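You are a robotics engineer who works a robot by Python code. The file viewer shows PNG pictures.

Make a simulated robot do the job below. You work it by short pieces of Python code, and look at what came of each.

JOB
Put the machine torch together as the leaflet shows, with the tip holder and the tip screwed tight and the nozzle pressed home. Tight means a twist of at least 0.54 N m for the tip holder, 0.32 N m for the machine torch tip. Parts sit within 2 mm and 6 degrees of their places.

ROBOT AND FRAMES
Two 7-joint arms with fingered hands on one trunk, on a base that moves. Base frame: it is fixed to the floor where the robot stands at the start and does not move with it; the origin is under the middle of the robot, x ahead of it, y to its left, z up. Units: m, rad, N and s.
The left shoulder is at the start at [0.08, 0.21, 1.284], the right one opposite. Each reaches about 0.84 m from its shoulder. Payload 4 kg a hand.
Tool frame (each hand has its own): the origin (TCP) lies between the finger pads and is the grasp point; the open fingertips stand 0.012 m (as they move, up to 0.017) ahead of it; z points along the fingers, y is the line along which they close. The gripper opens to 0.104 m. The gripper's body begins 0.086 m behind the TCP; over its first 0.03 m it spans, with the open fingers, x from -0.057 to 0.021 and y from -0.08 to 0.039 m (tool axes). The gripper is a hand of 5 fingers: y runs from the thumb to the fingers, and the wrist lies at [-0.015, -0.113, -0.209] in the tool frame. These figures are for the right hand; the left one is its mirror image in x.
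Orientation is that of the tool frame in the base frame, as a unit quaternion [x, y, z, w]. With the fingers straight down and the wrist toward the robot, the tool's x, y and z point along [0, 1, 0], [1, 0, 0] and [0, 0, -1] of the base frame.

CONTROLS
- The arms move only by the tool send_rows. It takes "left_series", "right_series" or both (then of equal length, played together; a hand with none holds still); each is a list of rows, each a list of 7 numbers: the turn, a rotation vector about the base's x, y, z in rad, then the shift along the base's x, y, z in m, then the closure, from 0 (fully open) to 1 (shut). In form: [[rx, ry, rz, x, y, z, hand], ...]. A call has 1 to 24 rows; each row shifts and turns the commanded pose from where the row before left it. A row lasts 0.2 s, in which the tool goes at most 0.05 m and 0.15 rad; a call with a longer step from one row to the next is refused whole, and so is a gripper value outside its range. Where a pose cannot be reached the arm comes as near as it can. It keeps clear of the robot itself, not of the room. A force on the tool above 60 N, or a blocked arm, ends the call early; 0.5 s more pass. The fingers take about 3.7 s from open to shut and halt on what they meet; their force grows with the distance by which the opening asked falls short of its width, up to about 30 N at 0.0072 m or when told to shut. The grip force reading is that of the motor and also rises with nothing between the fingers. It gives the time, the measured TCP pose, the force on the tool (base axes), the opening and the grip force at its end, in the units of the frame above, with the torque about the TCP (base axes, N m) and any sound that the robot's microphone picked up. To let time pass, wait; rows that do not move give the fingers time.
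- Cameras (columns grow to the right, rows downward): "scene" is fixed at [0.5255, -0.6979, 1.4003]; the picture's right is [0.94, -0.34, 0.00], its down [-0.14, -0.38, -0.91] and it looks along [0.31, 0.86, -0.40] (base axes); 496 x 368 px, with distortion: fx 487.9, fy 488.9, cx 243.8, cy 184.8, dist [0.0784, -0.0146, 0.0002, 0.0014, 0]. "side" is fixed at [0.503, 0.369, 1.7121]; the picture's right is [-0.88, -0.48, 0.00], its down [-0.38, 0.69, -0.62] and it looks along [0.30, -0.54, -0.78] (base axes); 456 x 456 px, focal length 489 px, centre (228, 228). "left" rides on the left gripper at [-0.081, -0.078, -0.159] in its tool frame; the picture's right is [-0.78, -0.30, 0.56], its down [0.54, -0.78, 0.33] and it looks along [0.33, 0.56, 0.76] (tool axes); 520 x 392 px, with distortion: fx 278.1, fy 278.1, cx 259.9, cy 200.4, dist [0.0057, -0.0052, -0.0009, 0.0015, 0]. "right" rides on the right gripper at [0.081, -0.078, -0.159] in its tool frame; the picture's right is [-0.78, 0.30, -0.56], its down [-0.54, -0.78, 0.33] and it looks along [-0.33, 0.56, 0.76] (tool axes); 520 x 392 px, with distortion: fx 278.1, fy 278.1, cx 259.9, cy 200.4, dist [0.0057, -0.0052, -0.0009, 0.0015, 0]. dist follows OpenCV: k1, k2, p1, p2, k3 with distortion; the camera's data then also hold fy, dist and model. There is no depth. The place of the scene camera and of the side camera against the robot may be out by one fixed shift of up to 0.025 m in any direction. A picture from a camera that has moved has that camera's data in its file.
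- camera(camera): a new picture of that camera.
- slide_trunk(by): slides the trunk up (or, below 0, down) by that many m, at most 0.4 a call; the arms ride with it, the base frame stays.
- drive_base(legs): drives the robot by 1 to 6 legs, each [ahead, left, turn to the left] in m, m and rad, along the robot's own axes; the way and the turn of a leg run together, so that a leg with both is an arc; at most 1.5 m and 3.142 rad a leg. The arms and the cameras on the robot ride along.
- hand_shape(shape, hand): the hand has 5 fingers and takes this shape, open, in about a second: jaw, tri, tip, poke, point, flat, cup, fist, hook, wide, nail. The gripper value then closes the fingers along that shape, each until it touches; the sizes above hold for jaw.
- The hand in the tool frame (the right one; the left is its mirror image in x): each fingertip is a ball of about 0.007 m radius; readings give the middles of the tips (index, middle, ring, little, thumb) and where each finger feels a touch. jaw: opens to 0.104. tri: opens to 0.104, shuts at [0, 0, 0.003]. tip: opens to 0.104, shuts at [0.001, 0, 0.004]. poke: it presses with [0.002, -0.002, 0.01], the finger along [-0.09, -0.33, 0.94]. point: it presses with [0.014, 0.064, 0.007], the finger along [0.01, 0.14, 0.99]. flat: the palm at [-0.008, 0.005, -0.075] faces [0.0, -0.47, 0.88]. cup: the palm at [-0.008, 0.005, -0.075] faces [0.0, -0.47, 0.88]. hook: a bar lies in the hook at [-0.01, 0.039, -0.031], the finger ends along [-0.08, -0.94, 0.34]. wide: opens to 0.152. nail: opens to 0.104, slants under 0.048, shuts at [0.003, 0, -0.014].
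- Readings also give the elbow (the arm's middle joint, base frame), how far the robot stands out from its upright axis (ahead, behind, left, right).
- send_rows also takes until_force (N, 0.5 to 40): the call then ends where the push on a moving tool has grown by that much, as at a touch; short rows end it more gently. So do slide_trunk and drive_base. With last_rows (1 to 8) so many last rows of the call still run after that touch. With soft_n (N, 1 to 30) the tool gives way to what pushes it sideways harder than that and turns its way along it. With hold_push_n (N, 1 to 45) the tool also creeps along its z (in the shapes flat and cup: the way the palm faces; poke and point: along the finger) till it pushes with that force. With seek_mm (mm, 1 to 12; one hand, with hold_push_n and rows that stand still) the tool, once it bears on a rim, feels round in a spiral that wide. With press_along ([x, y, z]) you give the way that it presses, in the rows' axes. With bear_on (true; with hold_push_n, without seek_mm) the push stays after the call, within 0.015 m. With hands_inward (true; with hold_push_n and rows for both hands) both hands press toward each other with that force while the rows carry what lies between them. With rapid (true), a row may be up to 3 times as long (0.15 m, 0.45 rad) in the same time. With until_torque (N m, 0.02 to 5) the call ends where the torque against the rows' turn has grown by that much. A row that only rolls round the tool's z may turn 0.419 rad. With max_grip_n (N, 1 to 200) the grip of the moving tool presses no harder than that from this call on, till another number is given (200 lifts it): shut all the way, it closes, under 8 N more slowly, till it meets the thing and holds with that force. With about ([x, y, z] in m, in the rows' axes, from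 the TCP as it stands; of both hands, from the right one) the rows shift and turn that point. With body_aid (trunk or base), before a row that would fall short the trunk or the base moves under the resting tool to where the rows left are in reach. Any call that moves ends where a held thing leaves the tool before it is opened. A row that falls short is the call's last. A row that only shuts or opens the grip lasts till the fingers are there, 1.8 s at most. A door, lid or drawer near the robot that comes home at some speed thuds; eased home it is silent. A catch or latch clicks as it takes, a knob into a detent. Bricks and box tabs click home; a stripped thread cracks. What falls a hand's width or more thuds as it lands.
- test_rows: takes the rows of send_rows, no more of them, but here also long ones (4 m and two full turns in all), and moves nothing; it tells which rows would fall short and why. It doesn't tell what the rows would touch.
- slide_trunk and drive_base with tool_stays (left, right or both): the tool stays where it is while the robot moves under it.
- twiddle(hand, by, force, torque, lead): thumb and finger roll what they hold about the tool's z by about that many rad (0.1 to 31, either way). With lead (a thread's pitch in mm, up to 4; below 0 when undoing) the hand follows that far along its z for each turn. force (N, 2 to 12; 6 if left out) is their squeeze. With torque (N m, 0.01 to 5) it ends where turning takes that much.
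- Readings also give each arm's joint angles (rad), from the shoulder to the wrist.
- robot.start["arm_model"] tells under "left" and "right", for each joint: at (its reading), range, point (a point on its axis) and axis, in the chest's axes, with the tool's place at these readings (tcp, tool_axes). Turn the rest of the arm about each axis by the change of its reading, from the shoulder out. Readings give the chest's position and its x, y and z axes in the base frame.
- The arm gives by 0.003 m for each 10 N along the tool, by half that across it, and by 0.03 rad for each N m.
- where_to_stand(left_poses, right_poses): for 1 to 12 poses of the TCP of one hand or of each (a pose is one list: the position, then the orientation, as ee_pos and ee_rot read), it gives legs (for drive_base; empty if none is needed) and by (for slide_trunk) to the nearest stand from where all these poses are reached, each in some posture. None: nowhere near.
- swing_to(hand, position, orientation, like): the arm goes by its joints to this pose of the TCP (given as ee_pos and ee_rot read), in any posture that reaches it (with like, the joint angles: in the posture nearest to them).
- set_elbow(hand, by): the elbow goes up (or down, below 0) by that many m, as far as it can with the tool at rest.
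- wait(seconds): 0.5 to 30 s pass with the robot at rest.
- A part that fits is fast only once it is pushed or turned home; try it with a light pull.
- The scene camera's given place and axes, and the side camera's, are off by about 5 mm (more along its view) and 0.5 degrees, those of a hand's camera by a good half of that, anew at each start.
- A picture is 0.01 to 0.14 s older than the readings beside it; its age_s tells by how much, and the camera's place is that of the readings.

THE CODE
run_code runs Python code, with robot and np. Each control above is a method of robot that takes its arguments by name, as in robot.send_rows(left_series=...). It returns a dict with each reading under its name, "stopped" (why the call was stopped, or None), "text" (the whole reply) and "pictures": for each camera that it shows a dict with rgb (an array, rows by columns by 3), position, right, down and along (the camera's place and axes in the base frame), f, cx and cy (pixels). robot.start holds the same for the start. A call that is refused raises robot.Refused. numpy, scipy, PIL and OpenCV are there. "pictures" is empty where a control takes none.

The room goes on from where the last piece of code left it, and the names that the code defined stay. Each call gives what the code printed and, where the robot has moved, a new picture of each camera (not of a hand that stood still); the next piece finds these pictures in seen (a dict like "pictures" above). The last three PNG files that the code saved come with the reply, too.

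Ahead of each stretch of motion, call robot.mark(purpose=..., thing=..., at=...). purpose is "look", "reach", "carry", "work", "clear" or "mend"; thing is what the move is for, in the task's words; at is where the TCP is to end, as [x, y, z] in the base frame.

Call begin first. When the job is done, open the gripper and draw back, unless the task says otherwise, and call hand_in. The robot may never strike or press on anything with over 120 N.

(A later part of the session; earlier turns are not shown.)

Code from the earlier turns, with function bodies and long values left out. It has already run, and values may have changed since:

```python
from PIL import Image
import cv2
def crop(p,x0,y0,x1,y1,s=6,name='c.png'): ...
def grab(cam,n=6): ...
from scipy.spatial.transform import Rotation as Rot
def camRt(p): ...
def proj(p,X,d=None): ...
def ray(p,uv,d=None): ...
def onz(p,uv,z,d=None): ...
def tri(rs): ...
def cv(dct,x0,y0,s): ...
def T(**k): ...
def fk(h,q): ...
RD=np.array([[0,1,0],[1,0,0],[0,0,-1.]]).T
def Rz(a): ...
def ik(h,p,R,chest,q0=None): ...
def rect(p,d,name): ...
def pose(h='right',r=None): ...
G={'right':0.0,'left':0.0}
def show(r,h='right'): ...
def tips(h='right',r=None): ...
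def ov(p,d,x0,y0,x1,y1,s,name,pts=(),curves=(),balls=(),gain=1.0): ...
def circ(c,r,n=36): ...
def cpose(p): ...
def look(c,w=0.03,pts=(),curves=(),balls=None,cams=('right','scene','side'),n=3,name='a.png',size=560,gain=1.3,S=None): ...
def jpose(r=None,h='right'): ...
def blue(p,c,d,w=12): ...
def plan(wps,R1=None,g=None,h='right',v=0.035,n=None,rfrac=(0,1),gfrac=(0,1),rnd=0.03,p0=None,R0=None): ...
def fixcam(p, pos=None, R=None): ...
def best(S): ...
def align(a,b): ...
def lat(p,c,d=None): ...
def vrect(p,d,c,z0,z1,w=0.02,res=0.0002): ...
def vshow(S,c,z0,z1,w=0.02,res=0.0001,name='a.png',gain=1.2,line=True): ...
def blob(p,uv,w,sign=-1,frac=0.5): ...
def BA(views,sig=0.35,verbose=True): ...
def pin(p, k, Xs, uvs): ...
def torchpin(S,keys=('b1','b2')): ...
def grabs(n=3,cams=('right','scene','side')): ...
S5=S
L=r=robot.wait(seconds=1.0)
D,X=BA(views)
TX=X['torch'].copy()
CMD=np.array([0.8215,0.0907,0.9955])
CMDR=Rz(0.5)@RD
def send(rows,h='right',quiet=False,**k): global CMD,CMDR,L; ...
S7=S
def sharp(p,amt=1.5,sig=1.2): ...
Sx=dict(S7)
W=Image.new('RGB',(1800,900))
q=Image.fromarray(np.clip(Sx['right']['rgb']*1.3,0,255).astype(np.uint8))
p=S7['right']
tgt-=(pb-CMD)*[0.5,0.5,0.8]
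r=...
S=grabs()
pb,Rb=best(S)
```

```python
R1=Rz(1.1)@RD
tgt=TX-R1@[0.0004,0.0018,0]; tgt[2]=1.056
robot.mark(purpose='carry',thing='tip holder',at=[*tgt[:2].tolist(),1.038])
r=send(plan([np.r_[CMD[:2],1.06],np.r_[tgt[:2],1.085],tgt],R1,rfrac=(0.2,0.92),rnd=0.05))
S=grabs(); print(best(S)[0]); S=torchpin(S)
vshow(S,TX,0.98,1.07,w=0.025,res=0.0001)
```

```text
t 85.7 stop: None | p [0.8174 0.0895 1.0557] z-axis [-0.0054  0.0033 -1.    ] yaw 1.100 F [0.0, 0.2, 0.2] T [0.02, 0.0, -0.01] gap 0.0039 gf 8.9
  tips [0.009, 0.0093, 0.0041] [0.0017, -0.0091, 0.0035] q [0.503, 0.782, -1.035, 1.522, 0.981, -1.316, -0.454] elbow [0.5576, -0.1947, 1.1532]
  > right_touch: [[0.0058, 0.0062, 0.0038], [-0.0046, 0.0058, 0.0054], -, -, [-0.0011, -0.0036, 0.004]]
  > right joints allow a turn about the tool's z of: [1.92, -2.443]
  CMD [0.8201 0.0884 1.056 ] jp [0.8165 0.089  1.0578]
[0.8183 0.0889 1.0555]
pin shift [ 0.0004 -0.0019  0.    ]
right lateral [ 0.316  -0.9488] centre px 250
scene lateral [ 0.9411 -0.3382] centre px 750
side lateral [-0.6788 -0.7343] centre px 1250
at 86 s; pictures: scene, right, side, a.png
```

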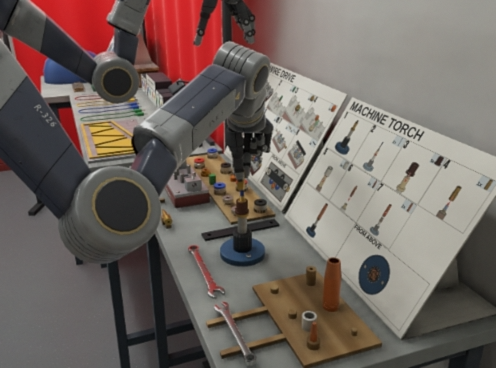

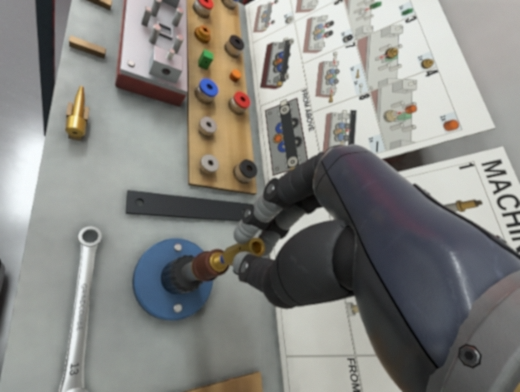

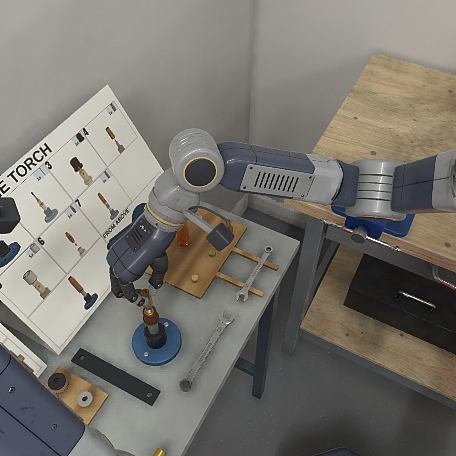

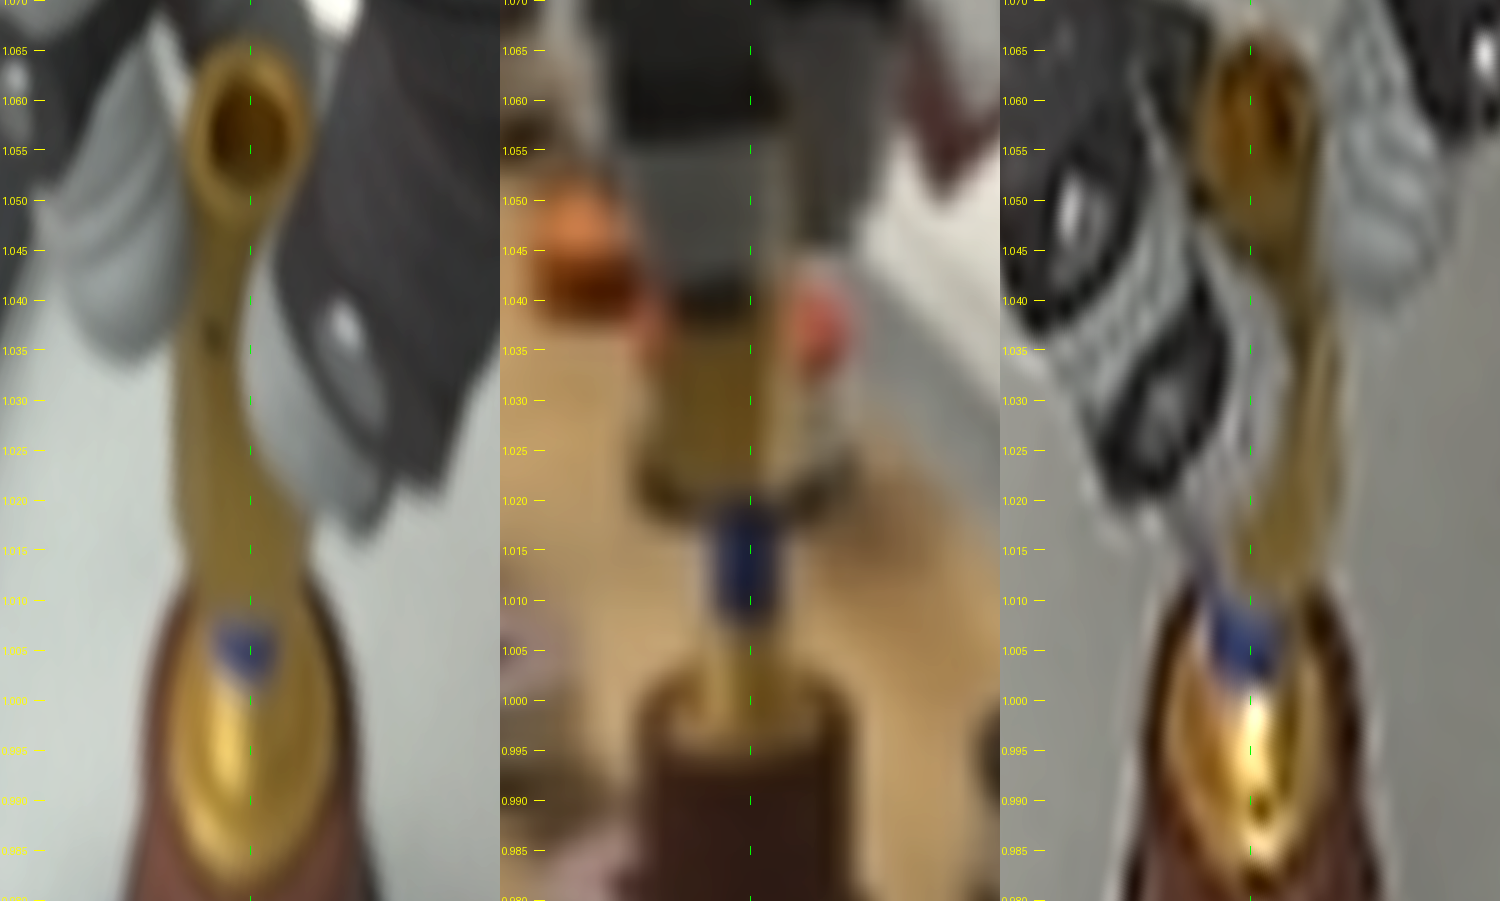

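```python
def lsq(S,c,**o):
    A=np.array([lat(S[k],c,D[k])[:2] for k in o]); b=np.array(list(o.values()))*1e-3; x=np.linalg.lstsq(A,b,rcond=None)[0]; print('offset mm',x*1e3,'res',(A@x-b)*1e3); return np.r_[x,0]
bo=lsq(S,TX,right=-0.6,scene=-1.6,side=2.5); to=lsq(S,TX,right=-0.3,side=1.1)
dR=align((bo-to)*0.6+[0,0,-0.03],[0,0,-1]); v=np.array([0,0,-0.032])
tgt=CMD-bo-(dR@v-v)+[0,0,-0.0015]
r=send(plan([tgt],dR@CMDR,n=3))
S=grabs(); print(best(S)[0]); S=torchpin(S)
vshow(S,TX,0.98,1.07,w=0.025,res=0.0001)
```

```text
offset mm [-2.3994 -0.6515] res [ 0.46   -0.4378 -0.3928]
offset mm [-1.4428 -0.1643] res [-0.  0.]
t 86.6 stop: None | p [0.8209 0.0909 1.0529] z-axis [ 0.0154  0.0128 -0.9998] yaw 1.105 F [0.0, 0.9, -0.6] T [0.01, 0.01, -0.01] gap 0.0039 gf 9.5
  tips [0.009, 0.0093, 0.0041] [0.0017, -0.0091, 0.0035] q [0.508, 0.77, -1.037, 1.518, 0.979, -1.295, -0.48] elbow [0.5608, -0.1912, 1.1487]
  > right_touch: [[0.005, 0.0052, 0.0046], [-0.0041, 0.0055, 0.0064], -, -, [0.0, -0.004, 0.0036]]
  > right joints allow a turn about the tool's z of: [3.84, -2.443]
  CMD [0.8219 0.0887 1.0545] jp [0.8187 0.0899 1.0545]
[0.8212 0.0896 1.0525]
pin shift [-0.0005 -0.001   0.0001]
right lateral [ 0.3258 -0.9455] centre px 250
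scene lateral [ 0.9411 -0.3382] centre px 750
side lateral [-0.6788 -0.7343] centre px 1250
at 87 s; pictures: scene, side, a.png
```

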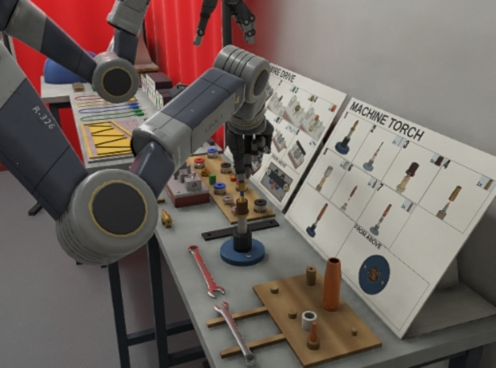

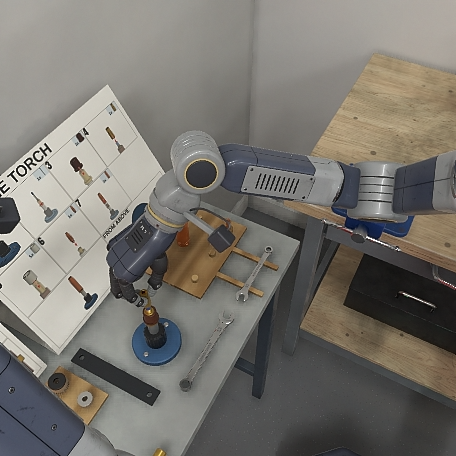

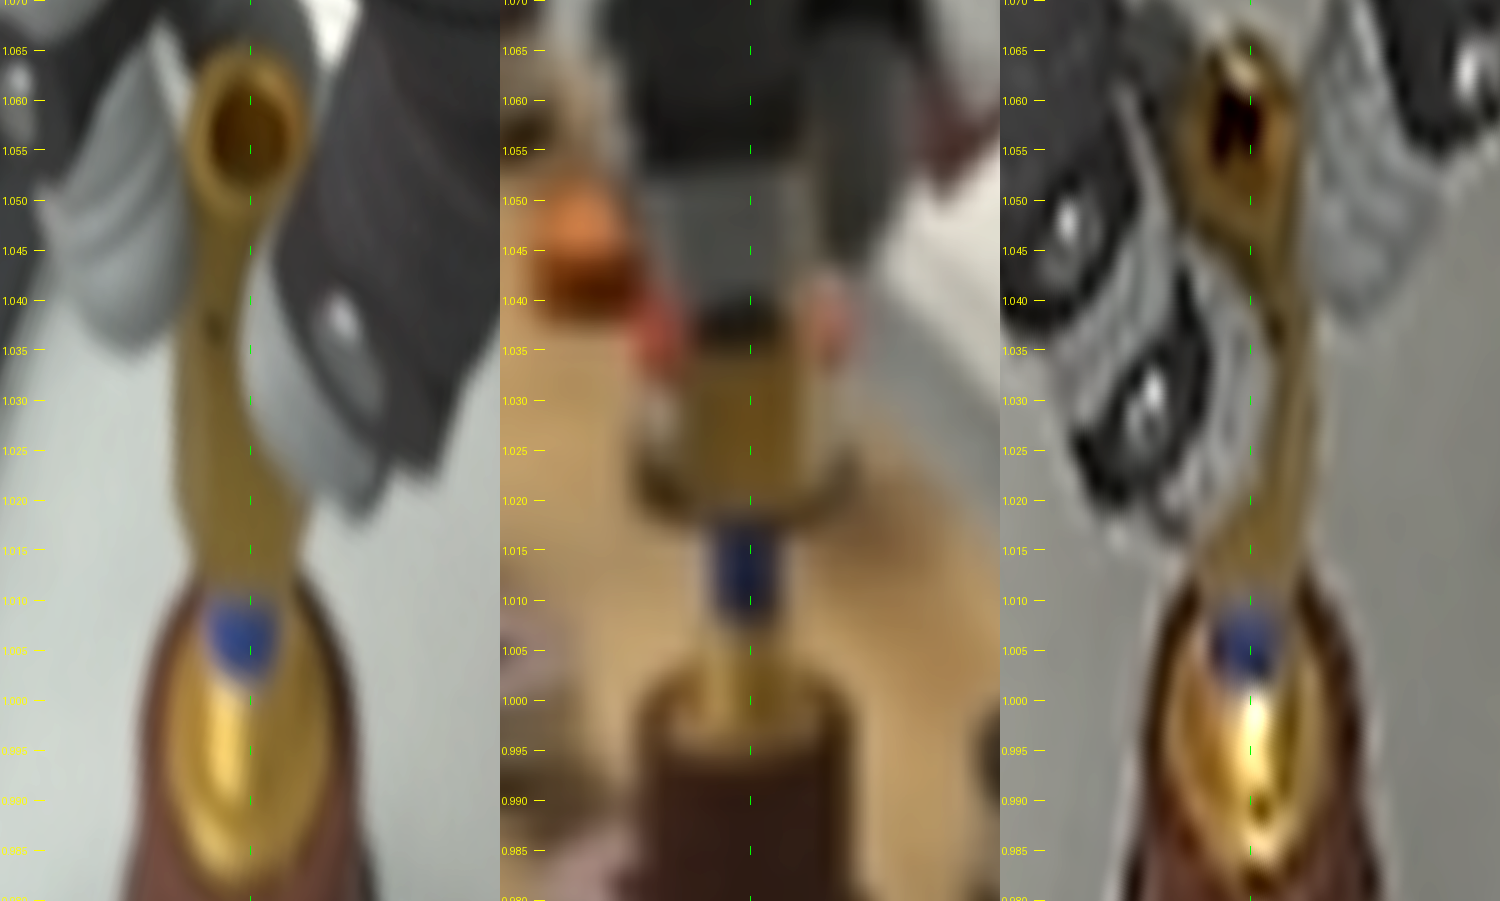

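```python
r=send([[0,0,0,0,0,-0.0012,1]]*20,until_force=3)
S=grabs(); print(best(S)[0]); S=torchpin(S)
vshow(S,TX,0.98,1.07,w=0.025,res=0.0001)
```

```text
t 89.8 stop: stopped in row 13 (right hand): the force on the tool changed by as much as was asked; the commanded pose now lies on the row's line, as far along as the tool got | p [0.8217 0.0887 1.0397] z-axis [ 0.0134  0.0133 -0.9998] yaw 1.105 F [-0.5, -1.6, 0.2] T [-0.03, -0.03, -0.02] gap 0.0053 gf 9.0
  tips [0.009, 0.0093, 0.0041] [0.001, -0.0103, 0.0024] q [0.511, 0.745, -1.044, 1.501, 0.965, -1.272, -0.503] elbow [0.5538, -0.1917, 1.1462]
  > right_touch: [[0.0058, 0.005, 0.0041], [-0.0042, 0.0051, 0.007], -, -, [0.0008, -0.0052, 0.0039]]
  > right joints allow a turn about the tool's z of: [2.094, -2.443]
  > stopped in row 13 (right hand): the force on the tool changed by as much as was asked; the commanded pose now lies on the row's line, as far along as the tool got
  CMD [0.8219 0.0887 1.0397] jp [0.8186 0.0897 1.0419]
[0.8212 0.0883 1.0396]
pin shift [ 0.0005  0.0003 -0.0001]
right lateral [ 0.3279 -0.9447] centre px 250
scene lateral [ 0.9411 -0.3382] centre px 750
side lateral [-0.6788 -0.7343] centre px 1250
at 90 s; pictures: scene, right, side, a.png
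```

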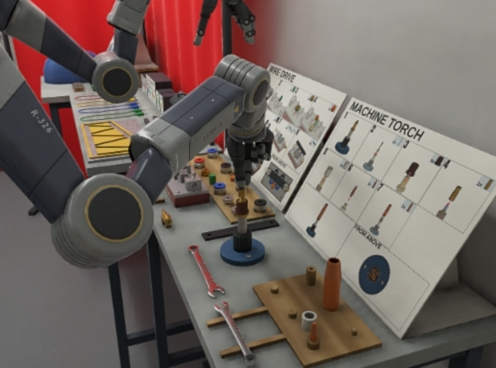

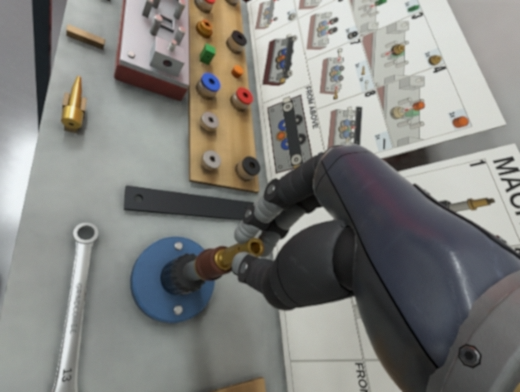

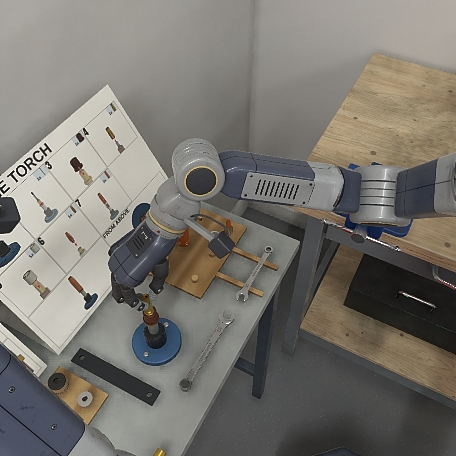

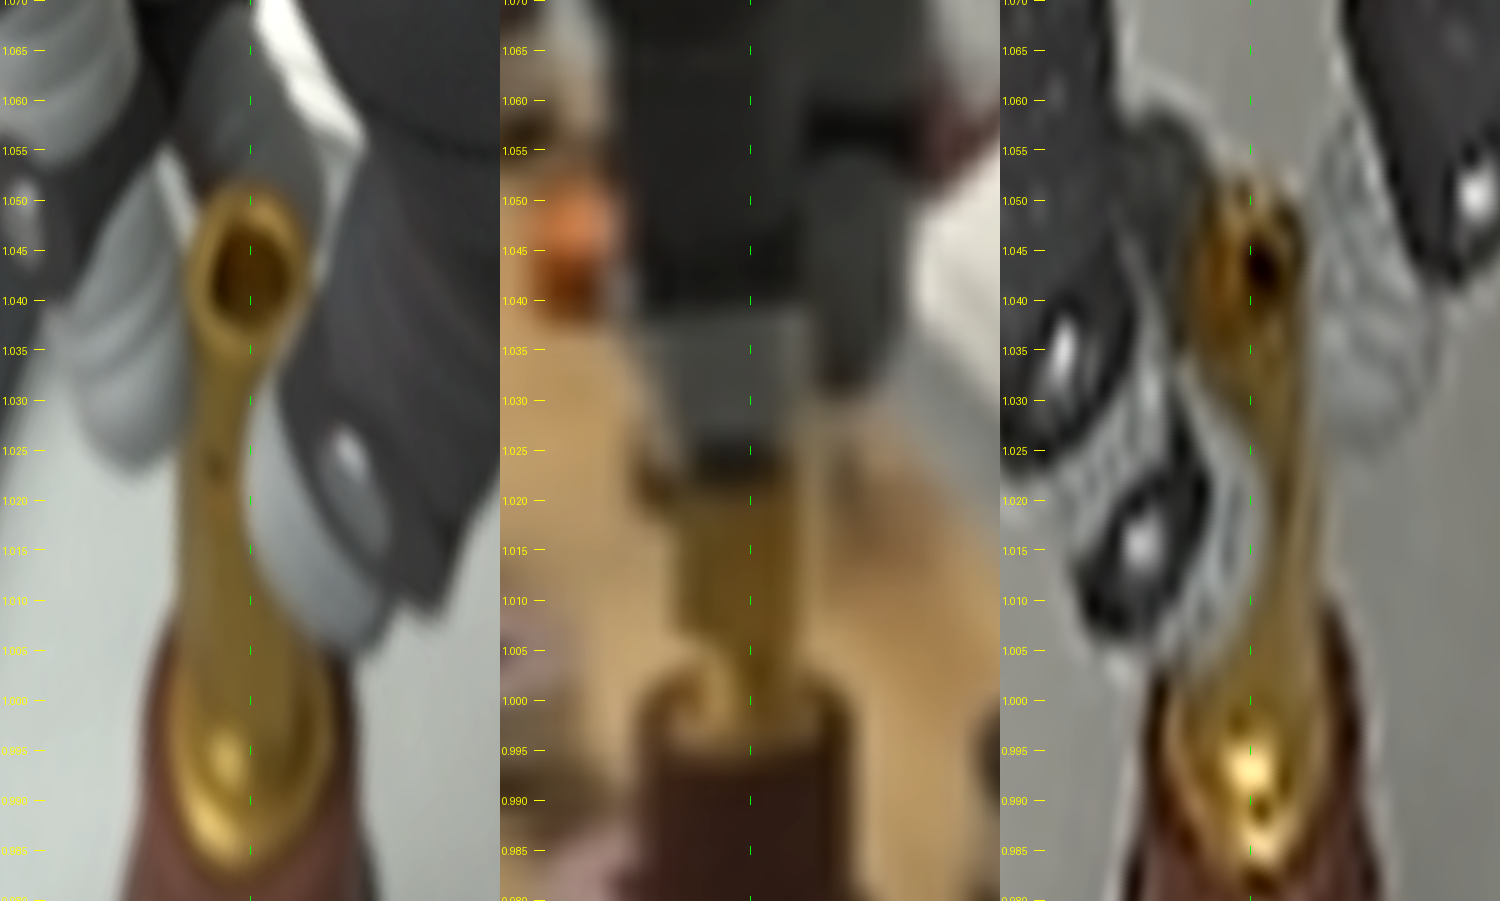

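```python
robot.mark(purpose='work',thing='tip holder',at=CMD.tolist())
r=send([[0,0,-0.1,0,0,0,1]]*16,hold_push_n=3,about=(CMDR@[0.0005,0.001,0]).tolist(),press_along=[0,0,-1],until_torque=0.25)
S=grabs(); print(best(S)[0]); S=torchpin(S)
vshow(S,TX,0.98,1.07,w=0.025,res=0.0001)
```

```text
t 93.4 stop: None | p [0.8201 0.0926 1.0407] z-axis [ 0.0105 -0.0217 -0.9997] yaw -0.500 F [-2.3, 1.2, 1.8] T [0.03, 0.04, 0.03] gap 0.0033 gf 9.2
  tips [0.0089, 0.0081, 0.0033] [0.0, -0.0102, 0.0035] q [-0.01, 0.644, -0.878, 1.529, -0.171, -1.798, 1.258] elbow [0.5573, -0.0977, 1.1252]
  > right_touch: [[0.0057, 0.0048, 0.0039], [-0.0054, 0.0049, 0.0061], -, -, [0.0, -0.0052, 0.0044]]
  > right joints allow a turn about the tool's z of: [0.524, -4.014]
  CMD [0.8201 0.0926 1.0407] jp [0.8182 0.093  1.0412]
[0.8202 0.0922 1.0397]
pin shift [ 0.0005 -0.0029 -0.0023]
right lateral [-0.9582 -0.286 ] centre px 250
scene lateral [ 0.9411 -0.3382] centre px 750
side lateral [-0.6788 -0.7343] centre px 1250
at 93 s; pictures: scene, right, side, a.png
```

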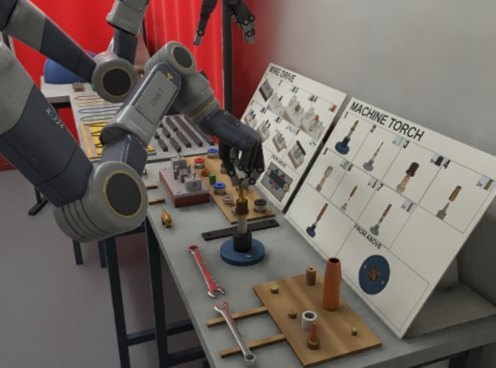

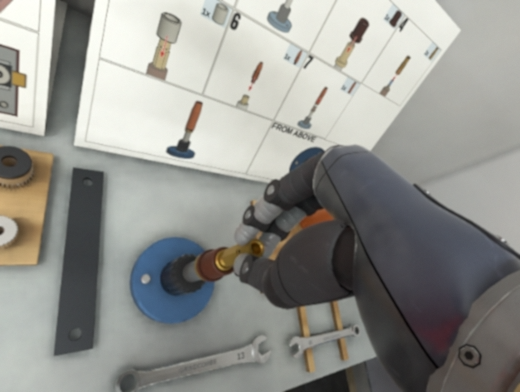

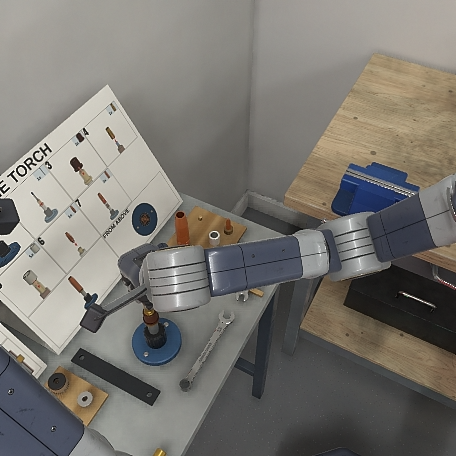

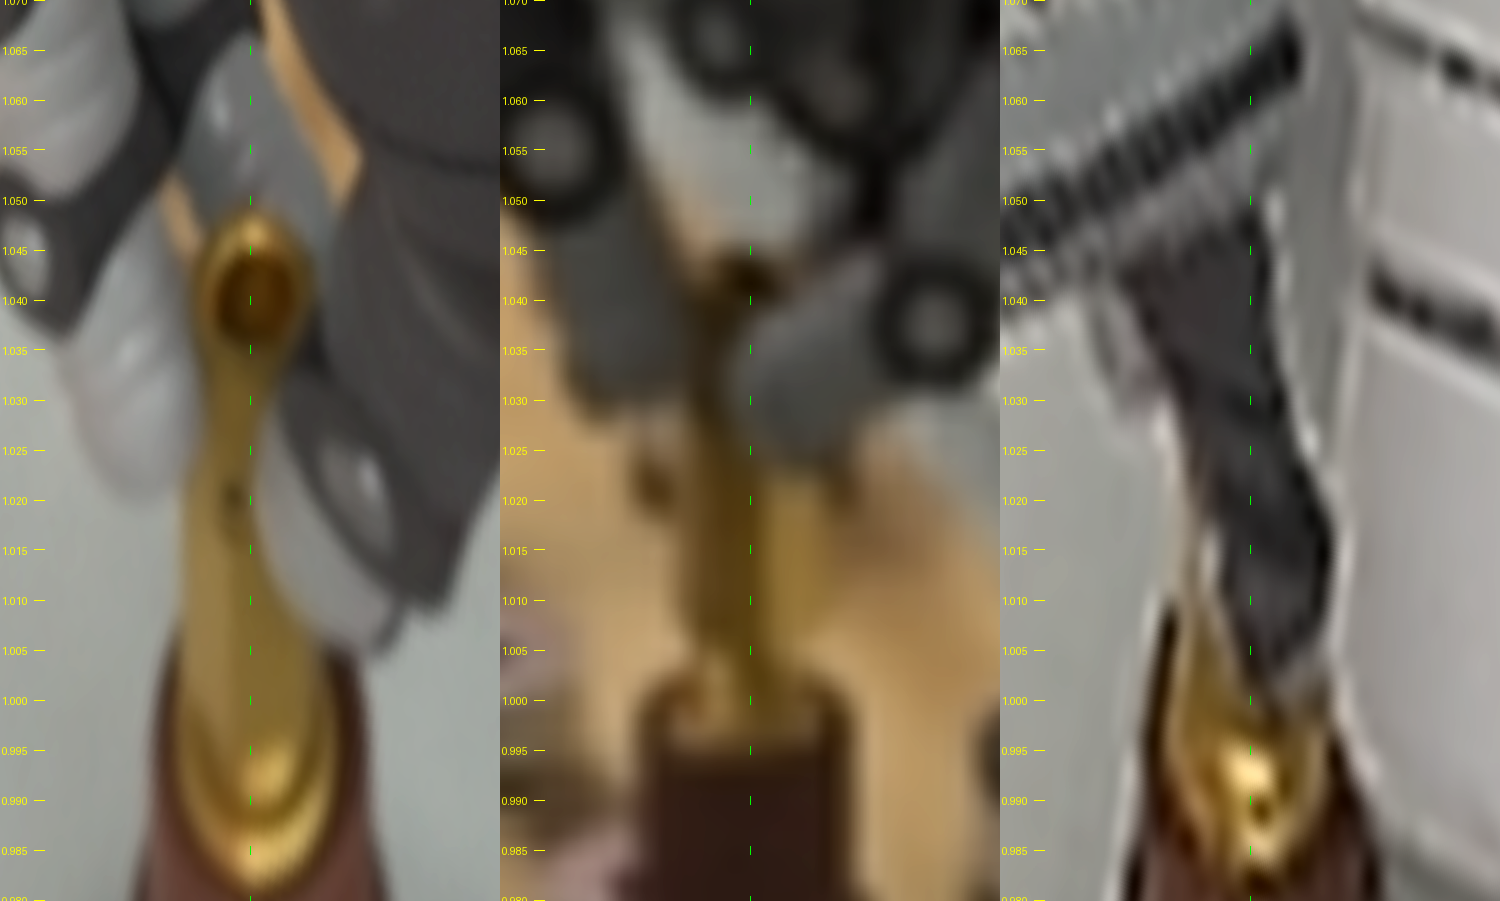

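```python
r=send([[0,0,0,0,0,0,0.72]],quiet=True); CMD,CMDR=pose(); CMD=(CMD+jpose()[0]+[0.0026,-0.001,-0.0018])/2
robot.mark(purpose='reach',thing='tip holder',at=[*TX[:2].tolist(),1.028])
R1=Rz(0.9)@RD
r=send(plan([np.r_[TX[:2],1.053]],R1,g=0.3))
L=r=robot.hand_shape(shape='tip',hand='right'); G['right']=0; show(r)
S=grabs(); print(best(S)[0]); S=torchpin(S); print(cpose(S['right'])[0]); S8=S
vshow(S,TX,0.98,1.07,w=0.025,res=0.0001)
```

```text
t 99.2 stop: None | p [0.8209 0.0909 1.0524] z-axis [-0.0007 -0.0019 -1.    ] yaw 0.900 F [0.1, 0.8, 0.6] T [0.01, -0.01, -0.01] gap 0.0709 gf 0.1
  tips [0.0092, 0.0428, 0.0042] [0.0004, -0.0434, 0.0031] q [0.461, 0.693, -0.967, 1.59, 0.768, -1.33, -0.257] elbow [0.546, -0.1767, 1.1321]
  > right joints allow a turn about the tool's z of: [1.745, -2.618]
  CMD [0.8206 0.0902 1.053 ] jp [0.8195 0.0903 1.055 ]
t 100.1 stop: None | p [0.8209 0.0909 1.0522] z-axis [-0.0025 -0.0012 -1.    ] yaw 0.900 F [0.0, 0.7, 0.7] T [0.04, 0.0, -0.03] gap 0.099 gf 0.0
  tips [-0.0002, 0.0591, 0.0019] [-0.0008, -0.0599, 0.0017] q [0.461, 0.691, -0.967, 1.59, 0.766, -1.33, -0.257] elbow [0.546, -0.1767, 1.1321]
[0.8216 0.0897 1.0527]
pin shift [-0.0012 -0.0003 -0.0006]
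[0.8204 0.09   1.0528]
right lateral [ 0.1057 -0.9944] centre px 250
scene lateral [ 0.9411 -0.3382] centre px 750
side lateral [-0.6788 -0.7343] centre px 1250
at 100 s; pictures: scene, right, side, a.png
```

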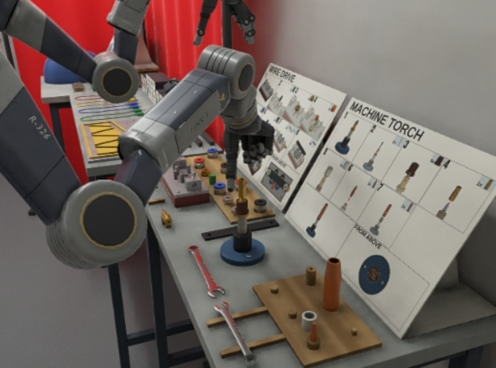

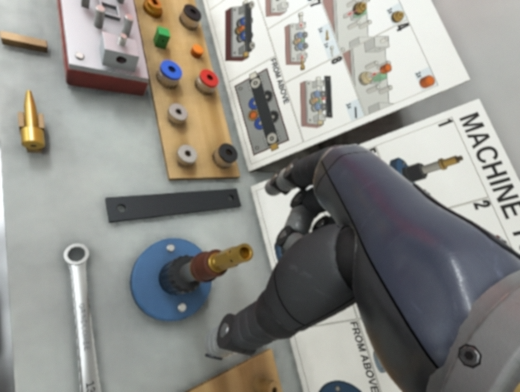

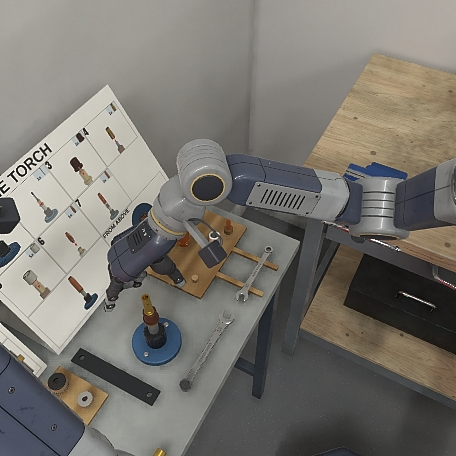

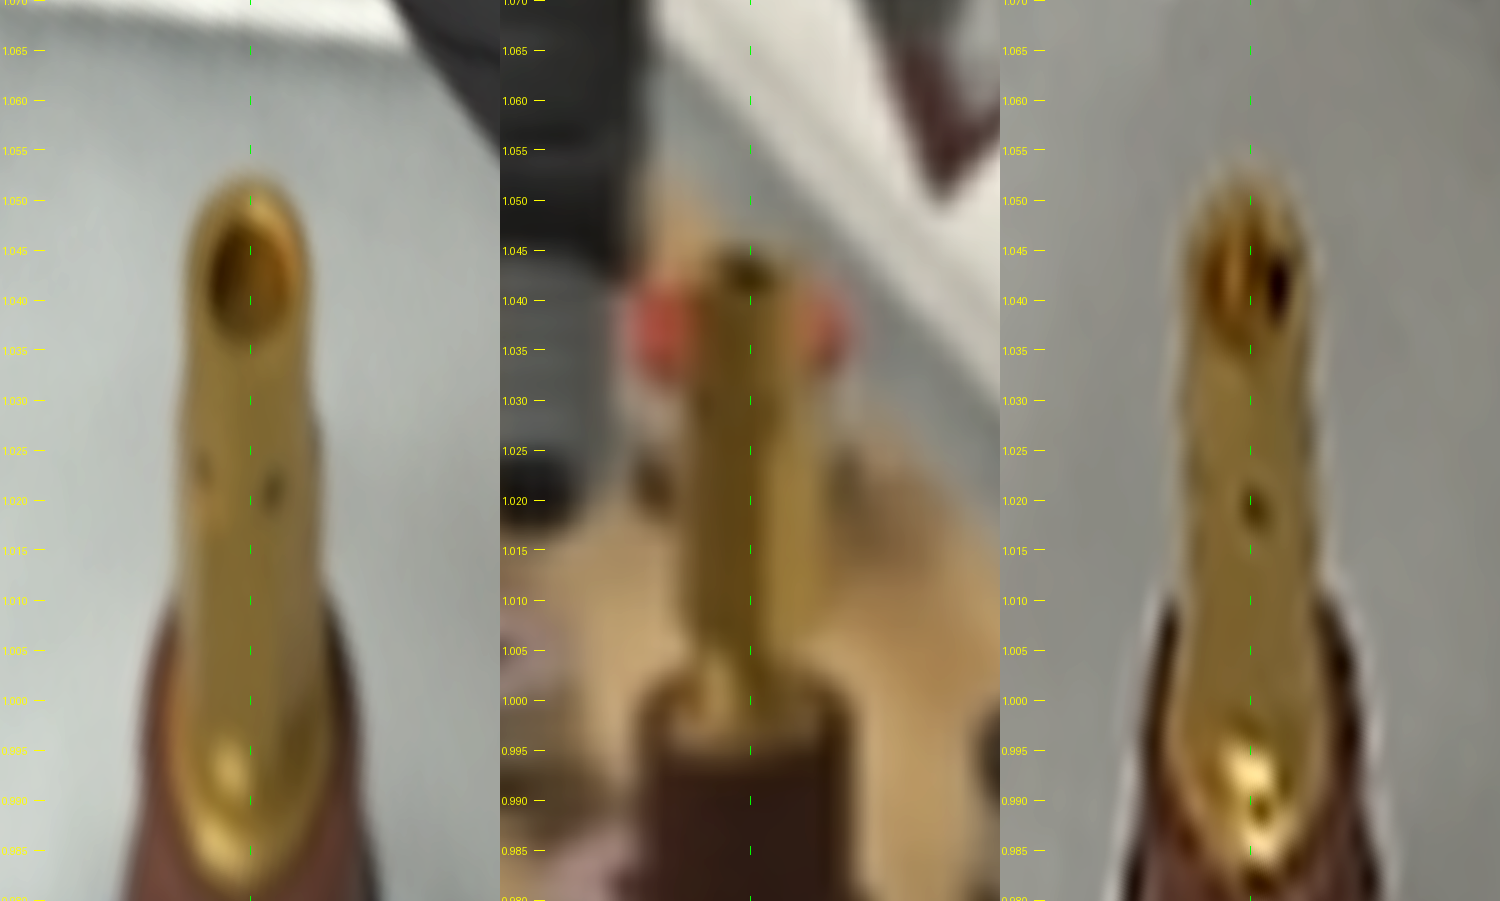

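```python
r=send(plan([np.r_[TX[:2],1.0275]],g=0.8),max_grip_n=200)
robot.mark(purpose='work',thing='tip holder',at=[*TX[:2].tolist(),1.02])
L=r=robot.twiddle(hand='right',by=6.28,lead=1.0,force=6); show(r)
S=grabs(); print(best(S)[0]); S=torchpin(S); print(cpose(S['right'])[0])
vshow(S,TX,0.98,1.07,w=0.025,res=0.0001)
```

```text
t 104.2 stop: None | p [0.8225 0.09   1.0284] z-axis [-0.0025 -0.0012 -1.    ] yaw 0.900 F [-0.2, 0.3, -0.1] T [-0.01, 0.0, 0.0] gap 0.0192 gf 0.1
  tips [0.0011, 0.0149, 0.0037] [0.0004, -0.0168, 0.0033] q [0.469, 0.644, -0.984, 1.553, 0.742, -1.274, -0.297] elbow [0.5342, -0.1709, 1.1283]
  > right joints allow a turn about the tool's z of: [1.92, -2.618]
  CMD [0.8206 0.0902 1.0275] jp [0.8195 0.0912 1.0295]
t 125.0 stop: None | p [0.822  0.0914 1.0267] z-axis [-0.0019  0.0007 -1.    ] yaw 0.900 F [-1.2, -0.1, 0.4] T [0.02, -0.02, 0.0] gap 0.0155 gf 0.0
  tips [0.0051, 0.0155, 0.0046] [-0.0044, -0.0146, 0.0023] q [0.469, 0.642, -0.984, 1.552, 0.74, -1.272, -0.298] elbow [0.5342, -0.1709, 1.1283]
  > left_mean force: [0.06, 0.1, -0.05]
  > right_mean force: [0.46, 0.23, 0.1]
  > fingers rolled: 6.458
  > strokes: 9
[0.8224 0.0905 1.0266]
pin shift [-0.0005 -0.0009  0.    ]
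[0.8218 0.0904 1.0262]
right lateral [ 0.105  -0.9945] centre px 250
scene lateral [ 0.9411 -0.3382] centre px 750
side lateral [-0.6788 -0.7343] centre px 1250
at 125 s; pictures: scene, right, side, a.png
```

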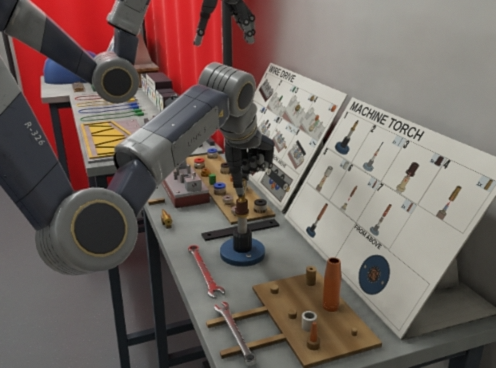

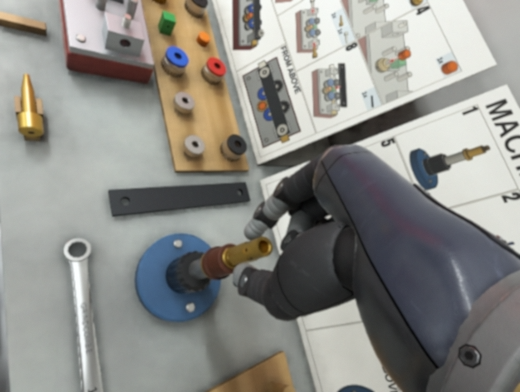

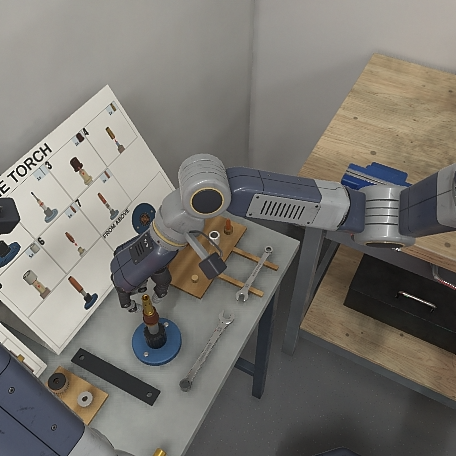

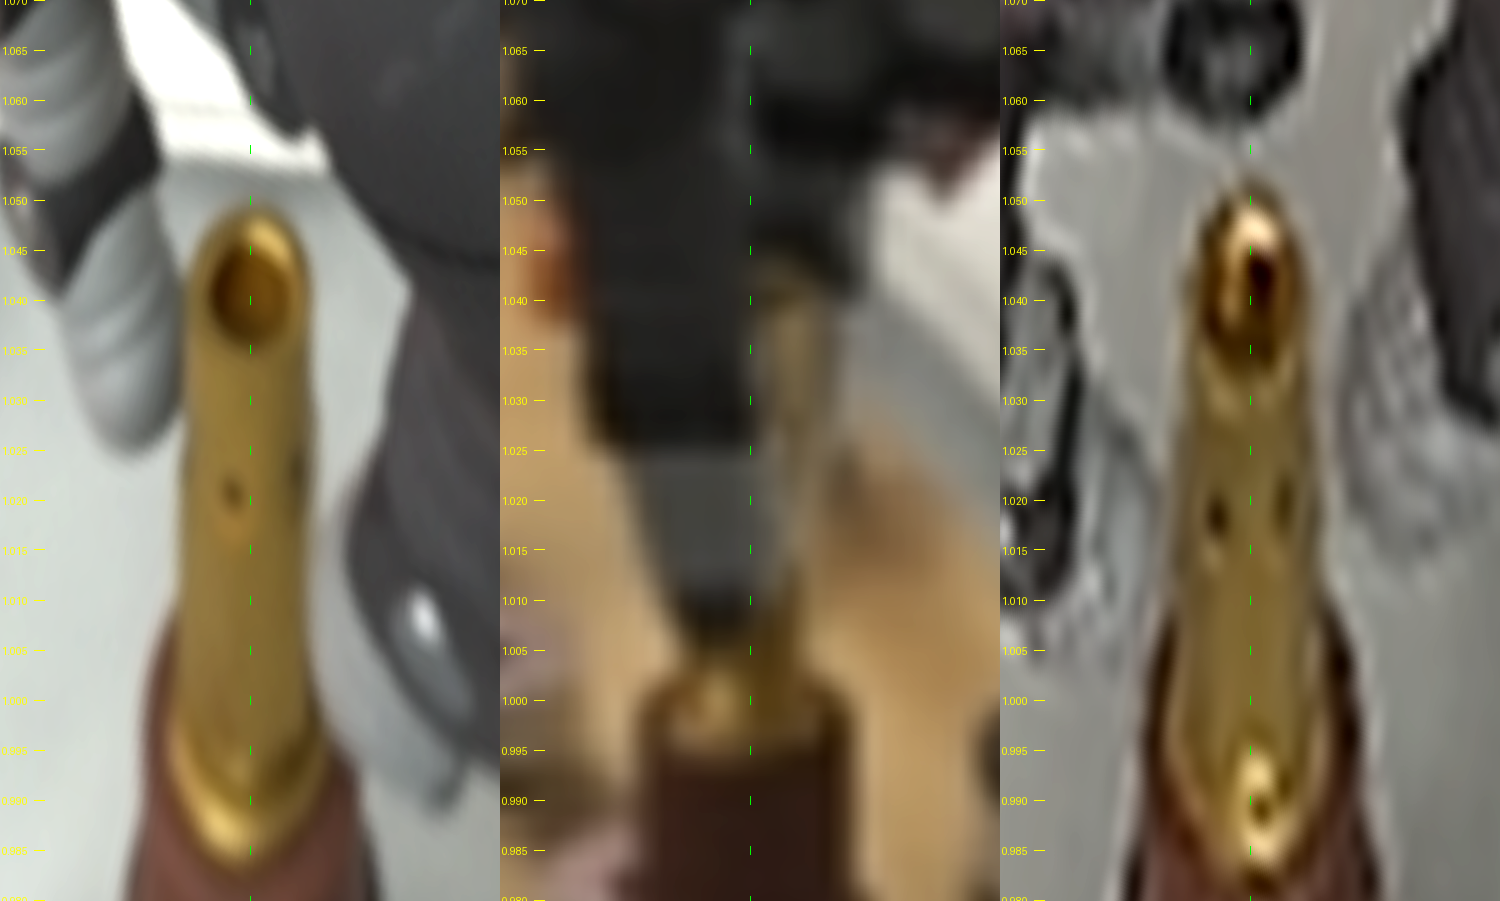

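```python
L=r=robot.twiddle(hand='right',by=31,lead=1.25,force=6,torque=0.65); show(r)
S=grabs(); print(best(S)[0]); S=torchpin(S); print(cpose(S['right'])[0])
vshow(S,TX,0.98,1.07,w=0.025,res=0.0001)
```

```text
t 210.8 stop: the grip shut on nothing | p [0.8292 0.0975 1.0243] z-axis [-0.025   0.0108 -0.9996] yaw -0.505 F [0.1, 2.0, 0.7] T [-0.02, -0.01, -0.03] gap 0.0 gf 19.0
  tips [0.0025, 0.0025, 0.004] [0.0041, -0.0059, 0.0035] q [-0.147, 0.59, -0.637, 1.454, -0.248, -1.724, 1.171] elbow [0.5429, -0.0696, 1.1133]
  > left_mean force: [0.02, -0.09, 0.09]
  > right_mean force: [0.22, 3.75, 0.31]
  > fingers rolled: 19.897
  > strokes: 28
[0.8296 0.0969 1.0236]
pin shift [ 0.0031 -0.0056 -0.022 ]
[0.8315 0.0923 1.0012]
right lateral [-0.9909 -0.1344] centre px 250
scene lateral [ 0.9411 -0.3382] centre px 750
side lateral [-0.6788 -0.7343] centre px 1250
at 211 s; pictures: scene, right, side, a.png
```

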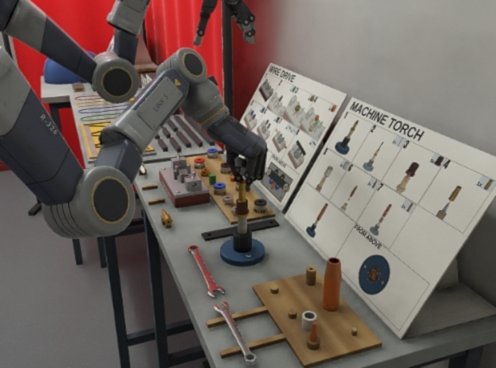

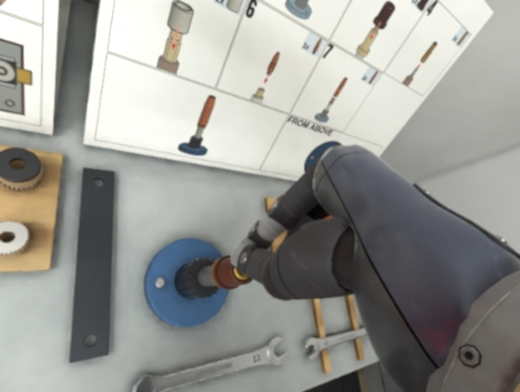

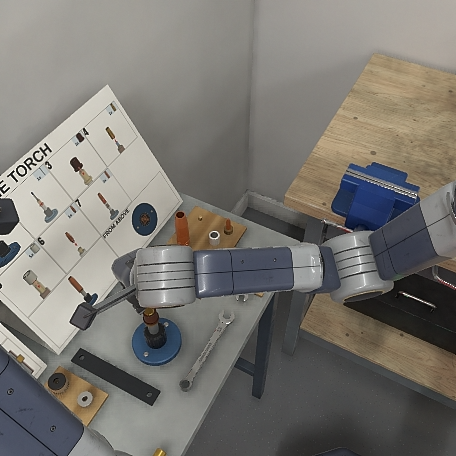

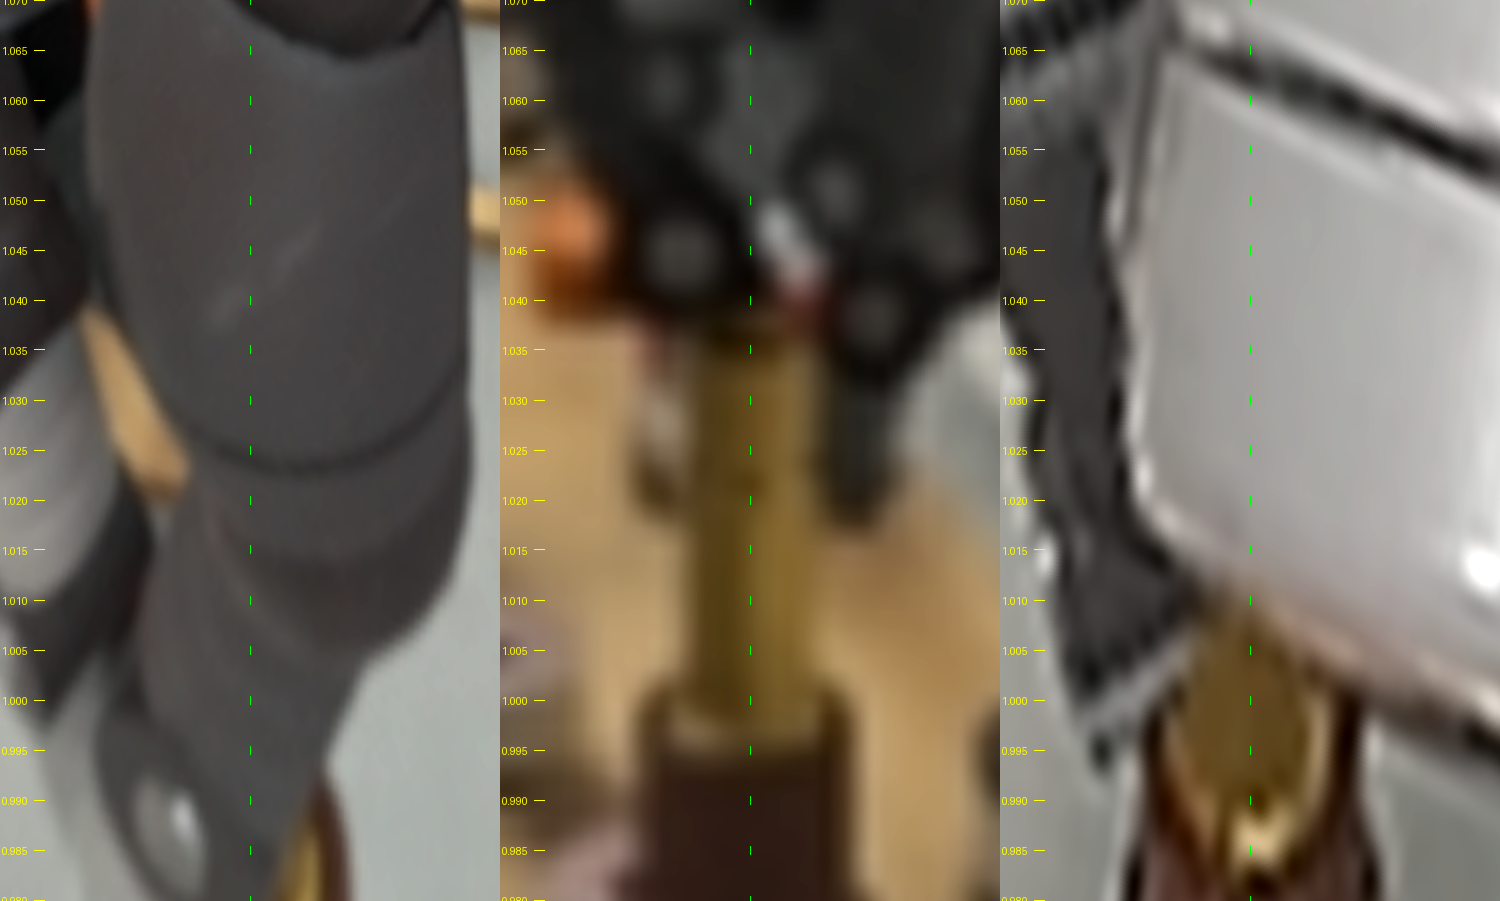

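```python
print(L['text'])
CMD,CMDR=best(grabs(1))
robot.mark(purpose='mend',thing='tip holder',at=[*TX[:2].tolist(),1.05])
dx=CMDR[:,0]*0.0015
r=send([[0,0,0,*dx,0.9],[0,0,0,*dx,0.65]],quiet=True)
r=send(plan([np.r_[TX[:2],1.05]],Rz(1.2)@RD,g=0.3))
L=r=robot.hand_shape(shape='tri',hand='right'); G['right']=0; show(r)
def torchpin(S,keys=('b1','b2')):
    p=S['right']; ks=[];uv=[]
    for k in keys:
        u0=proj(p,X[k],D['right'])[0]; u=blob(p,u0,6,1); c=p['rgb'][int(u[1]),int(u[0])].astype(int)
        if np.linalg.norm(u-u0)<3.5 and c[0]>110: ks.append(k); uv.append(u)
    if ks: S['right']=pin(p,'right',[X[k] for k in ks],uv)
    return S
S=grabs(6); print(best(S)[0]); S=torchpin(S); print(cpose(S['right'])[0]); S9=S
Sx=dict(S); Sx['right']=sharp(S['right'])
vshow(Sx,TX,0.98,1.06,w=0.025,res=0.0001,gain=1.4)
```

```text
t: 210.8
left_ee_pos: [0.8708, 0.3345, 1.2598]
left_ee_rot: [0.709, 0.706, -0.001, 0.0]
left_ft_force: [1.0, 0.1, -0.6]
left_mean force: [0.02, -0.09, 0.09]
left_torque: [0.01, 0.0, 0.03]
left_finger_gap: 0.1035
left_finger_force: 0.1
left_shape: jaw
left_fingertips: [[-0.0055, 0.0579, 0.0028], [0.0114, 0.0592, 0.0043], [0.028, 0.0596, -0.0004], [0.0434, 0.0574, -0.0194], [0.0003, -0.0594, 0.0027]]
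left_joint angles: [0.068, 1.0, -0.051, 1.663, 0.065, -2.014, 0.019]
left_elbow: [0.6303, 0.3559, 1.1973]
right_ee_pos: [0.8292, 0.0975, 1.0243]
right_ee_rot: [0.861, 0.508, -0.008, -0.011]
right_ft_force: [0.1, 2.0, 0.7]
right_mean force: [0.22, 3.75, 0.31]
right_torque: [-0.02, -0.01, -0.03]
right_finger_gap: 0.0
right_finger_force: 19.0
right_shape: tip
right_fingertips: [[0.0025, 0.0025, 0.004], [-0.0095, -0.004, -0.0545], [-0.0243, -0.0073, -0.0616], [-0.0365, -0.0074, -0.0663], [0.0041, -0.0059, 0.0035]]
right_joint angles: [-0.147, 0.59, -0.637, 1.454, -0.248, -1.724, 1.171]
right_elbow: [0.5429, -0.0696, 1.1133]
trunk travel left (down, up): [-0.749, 0.091]
robot x, y, heading: [0.3093, 0.1315, -0.003]
stands out: [0.636, 0.27, 0.28, 0.282]
chest position: [0.3158, 0.1302, 1.3734]
chest axes: [[1.0, -0.0036, -0.003], [0.0036, 1.0, -0.0007], [0.003, 0.0007, 1.0]]
fingers rolled: 19.897
strokes: 28
stopped: the grip shut on nothing
t 216.1 stop: None | p [0.8217 0.0895 1.0504] z-axis [-0.0048  0.007  -1.    ] yaw 1.201 F [-0.6, 0.2, 0.7] T [0.01, 0.01, -0.02] gap 0.0735 gf 0.1
  tips [-0.0006, 0.0433, 0.0042] [0.0005, -0.0438, 0.0033] q [0.297, 0.66, -0.668, 1.457, 0.864, -1.48, -0.696] elbow [0.5508, -0.1412, 1.1295]
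  > right joints allow a turn about the tool's z of: [3.84, -2.269]
  CMD [0.8206 0.0902 1.05  ] jp [0.8196 0.0894 1.0515]
t 217.0 stop: None | p [0.8216 0.0896 1.0503] z-axis [-0.0048  0.007  -1.    ] yaw 1.201 F [-1.4, -0.1, -1.1] T [0.03, -0.02, -0.01] gap 0.0932 gf 0.0
  tips [0.0079, 0.0575, 0.0025] [-0.0002, -0.0588, 0.0021] q [0.297, 0.658, -0.668, 1.459, 0.862, -1.48, -0.695] elbow [0.5508, -0.1412, 1.1295]
[0.8212 0.0889 1.0496]
pin shift [ 0.0008 -0.0001  0.0002]
[0.8206 0.0896 1.0493]
right lateral [ 0.4085 -0.9128] centre px 250
scene lateral [ 0.9411 -0.3382] centre px 750
side lateral [-0.6788 -0.7343] centre px 1250
at 217 s; pictures: scene, right, side, a.png
```

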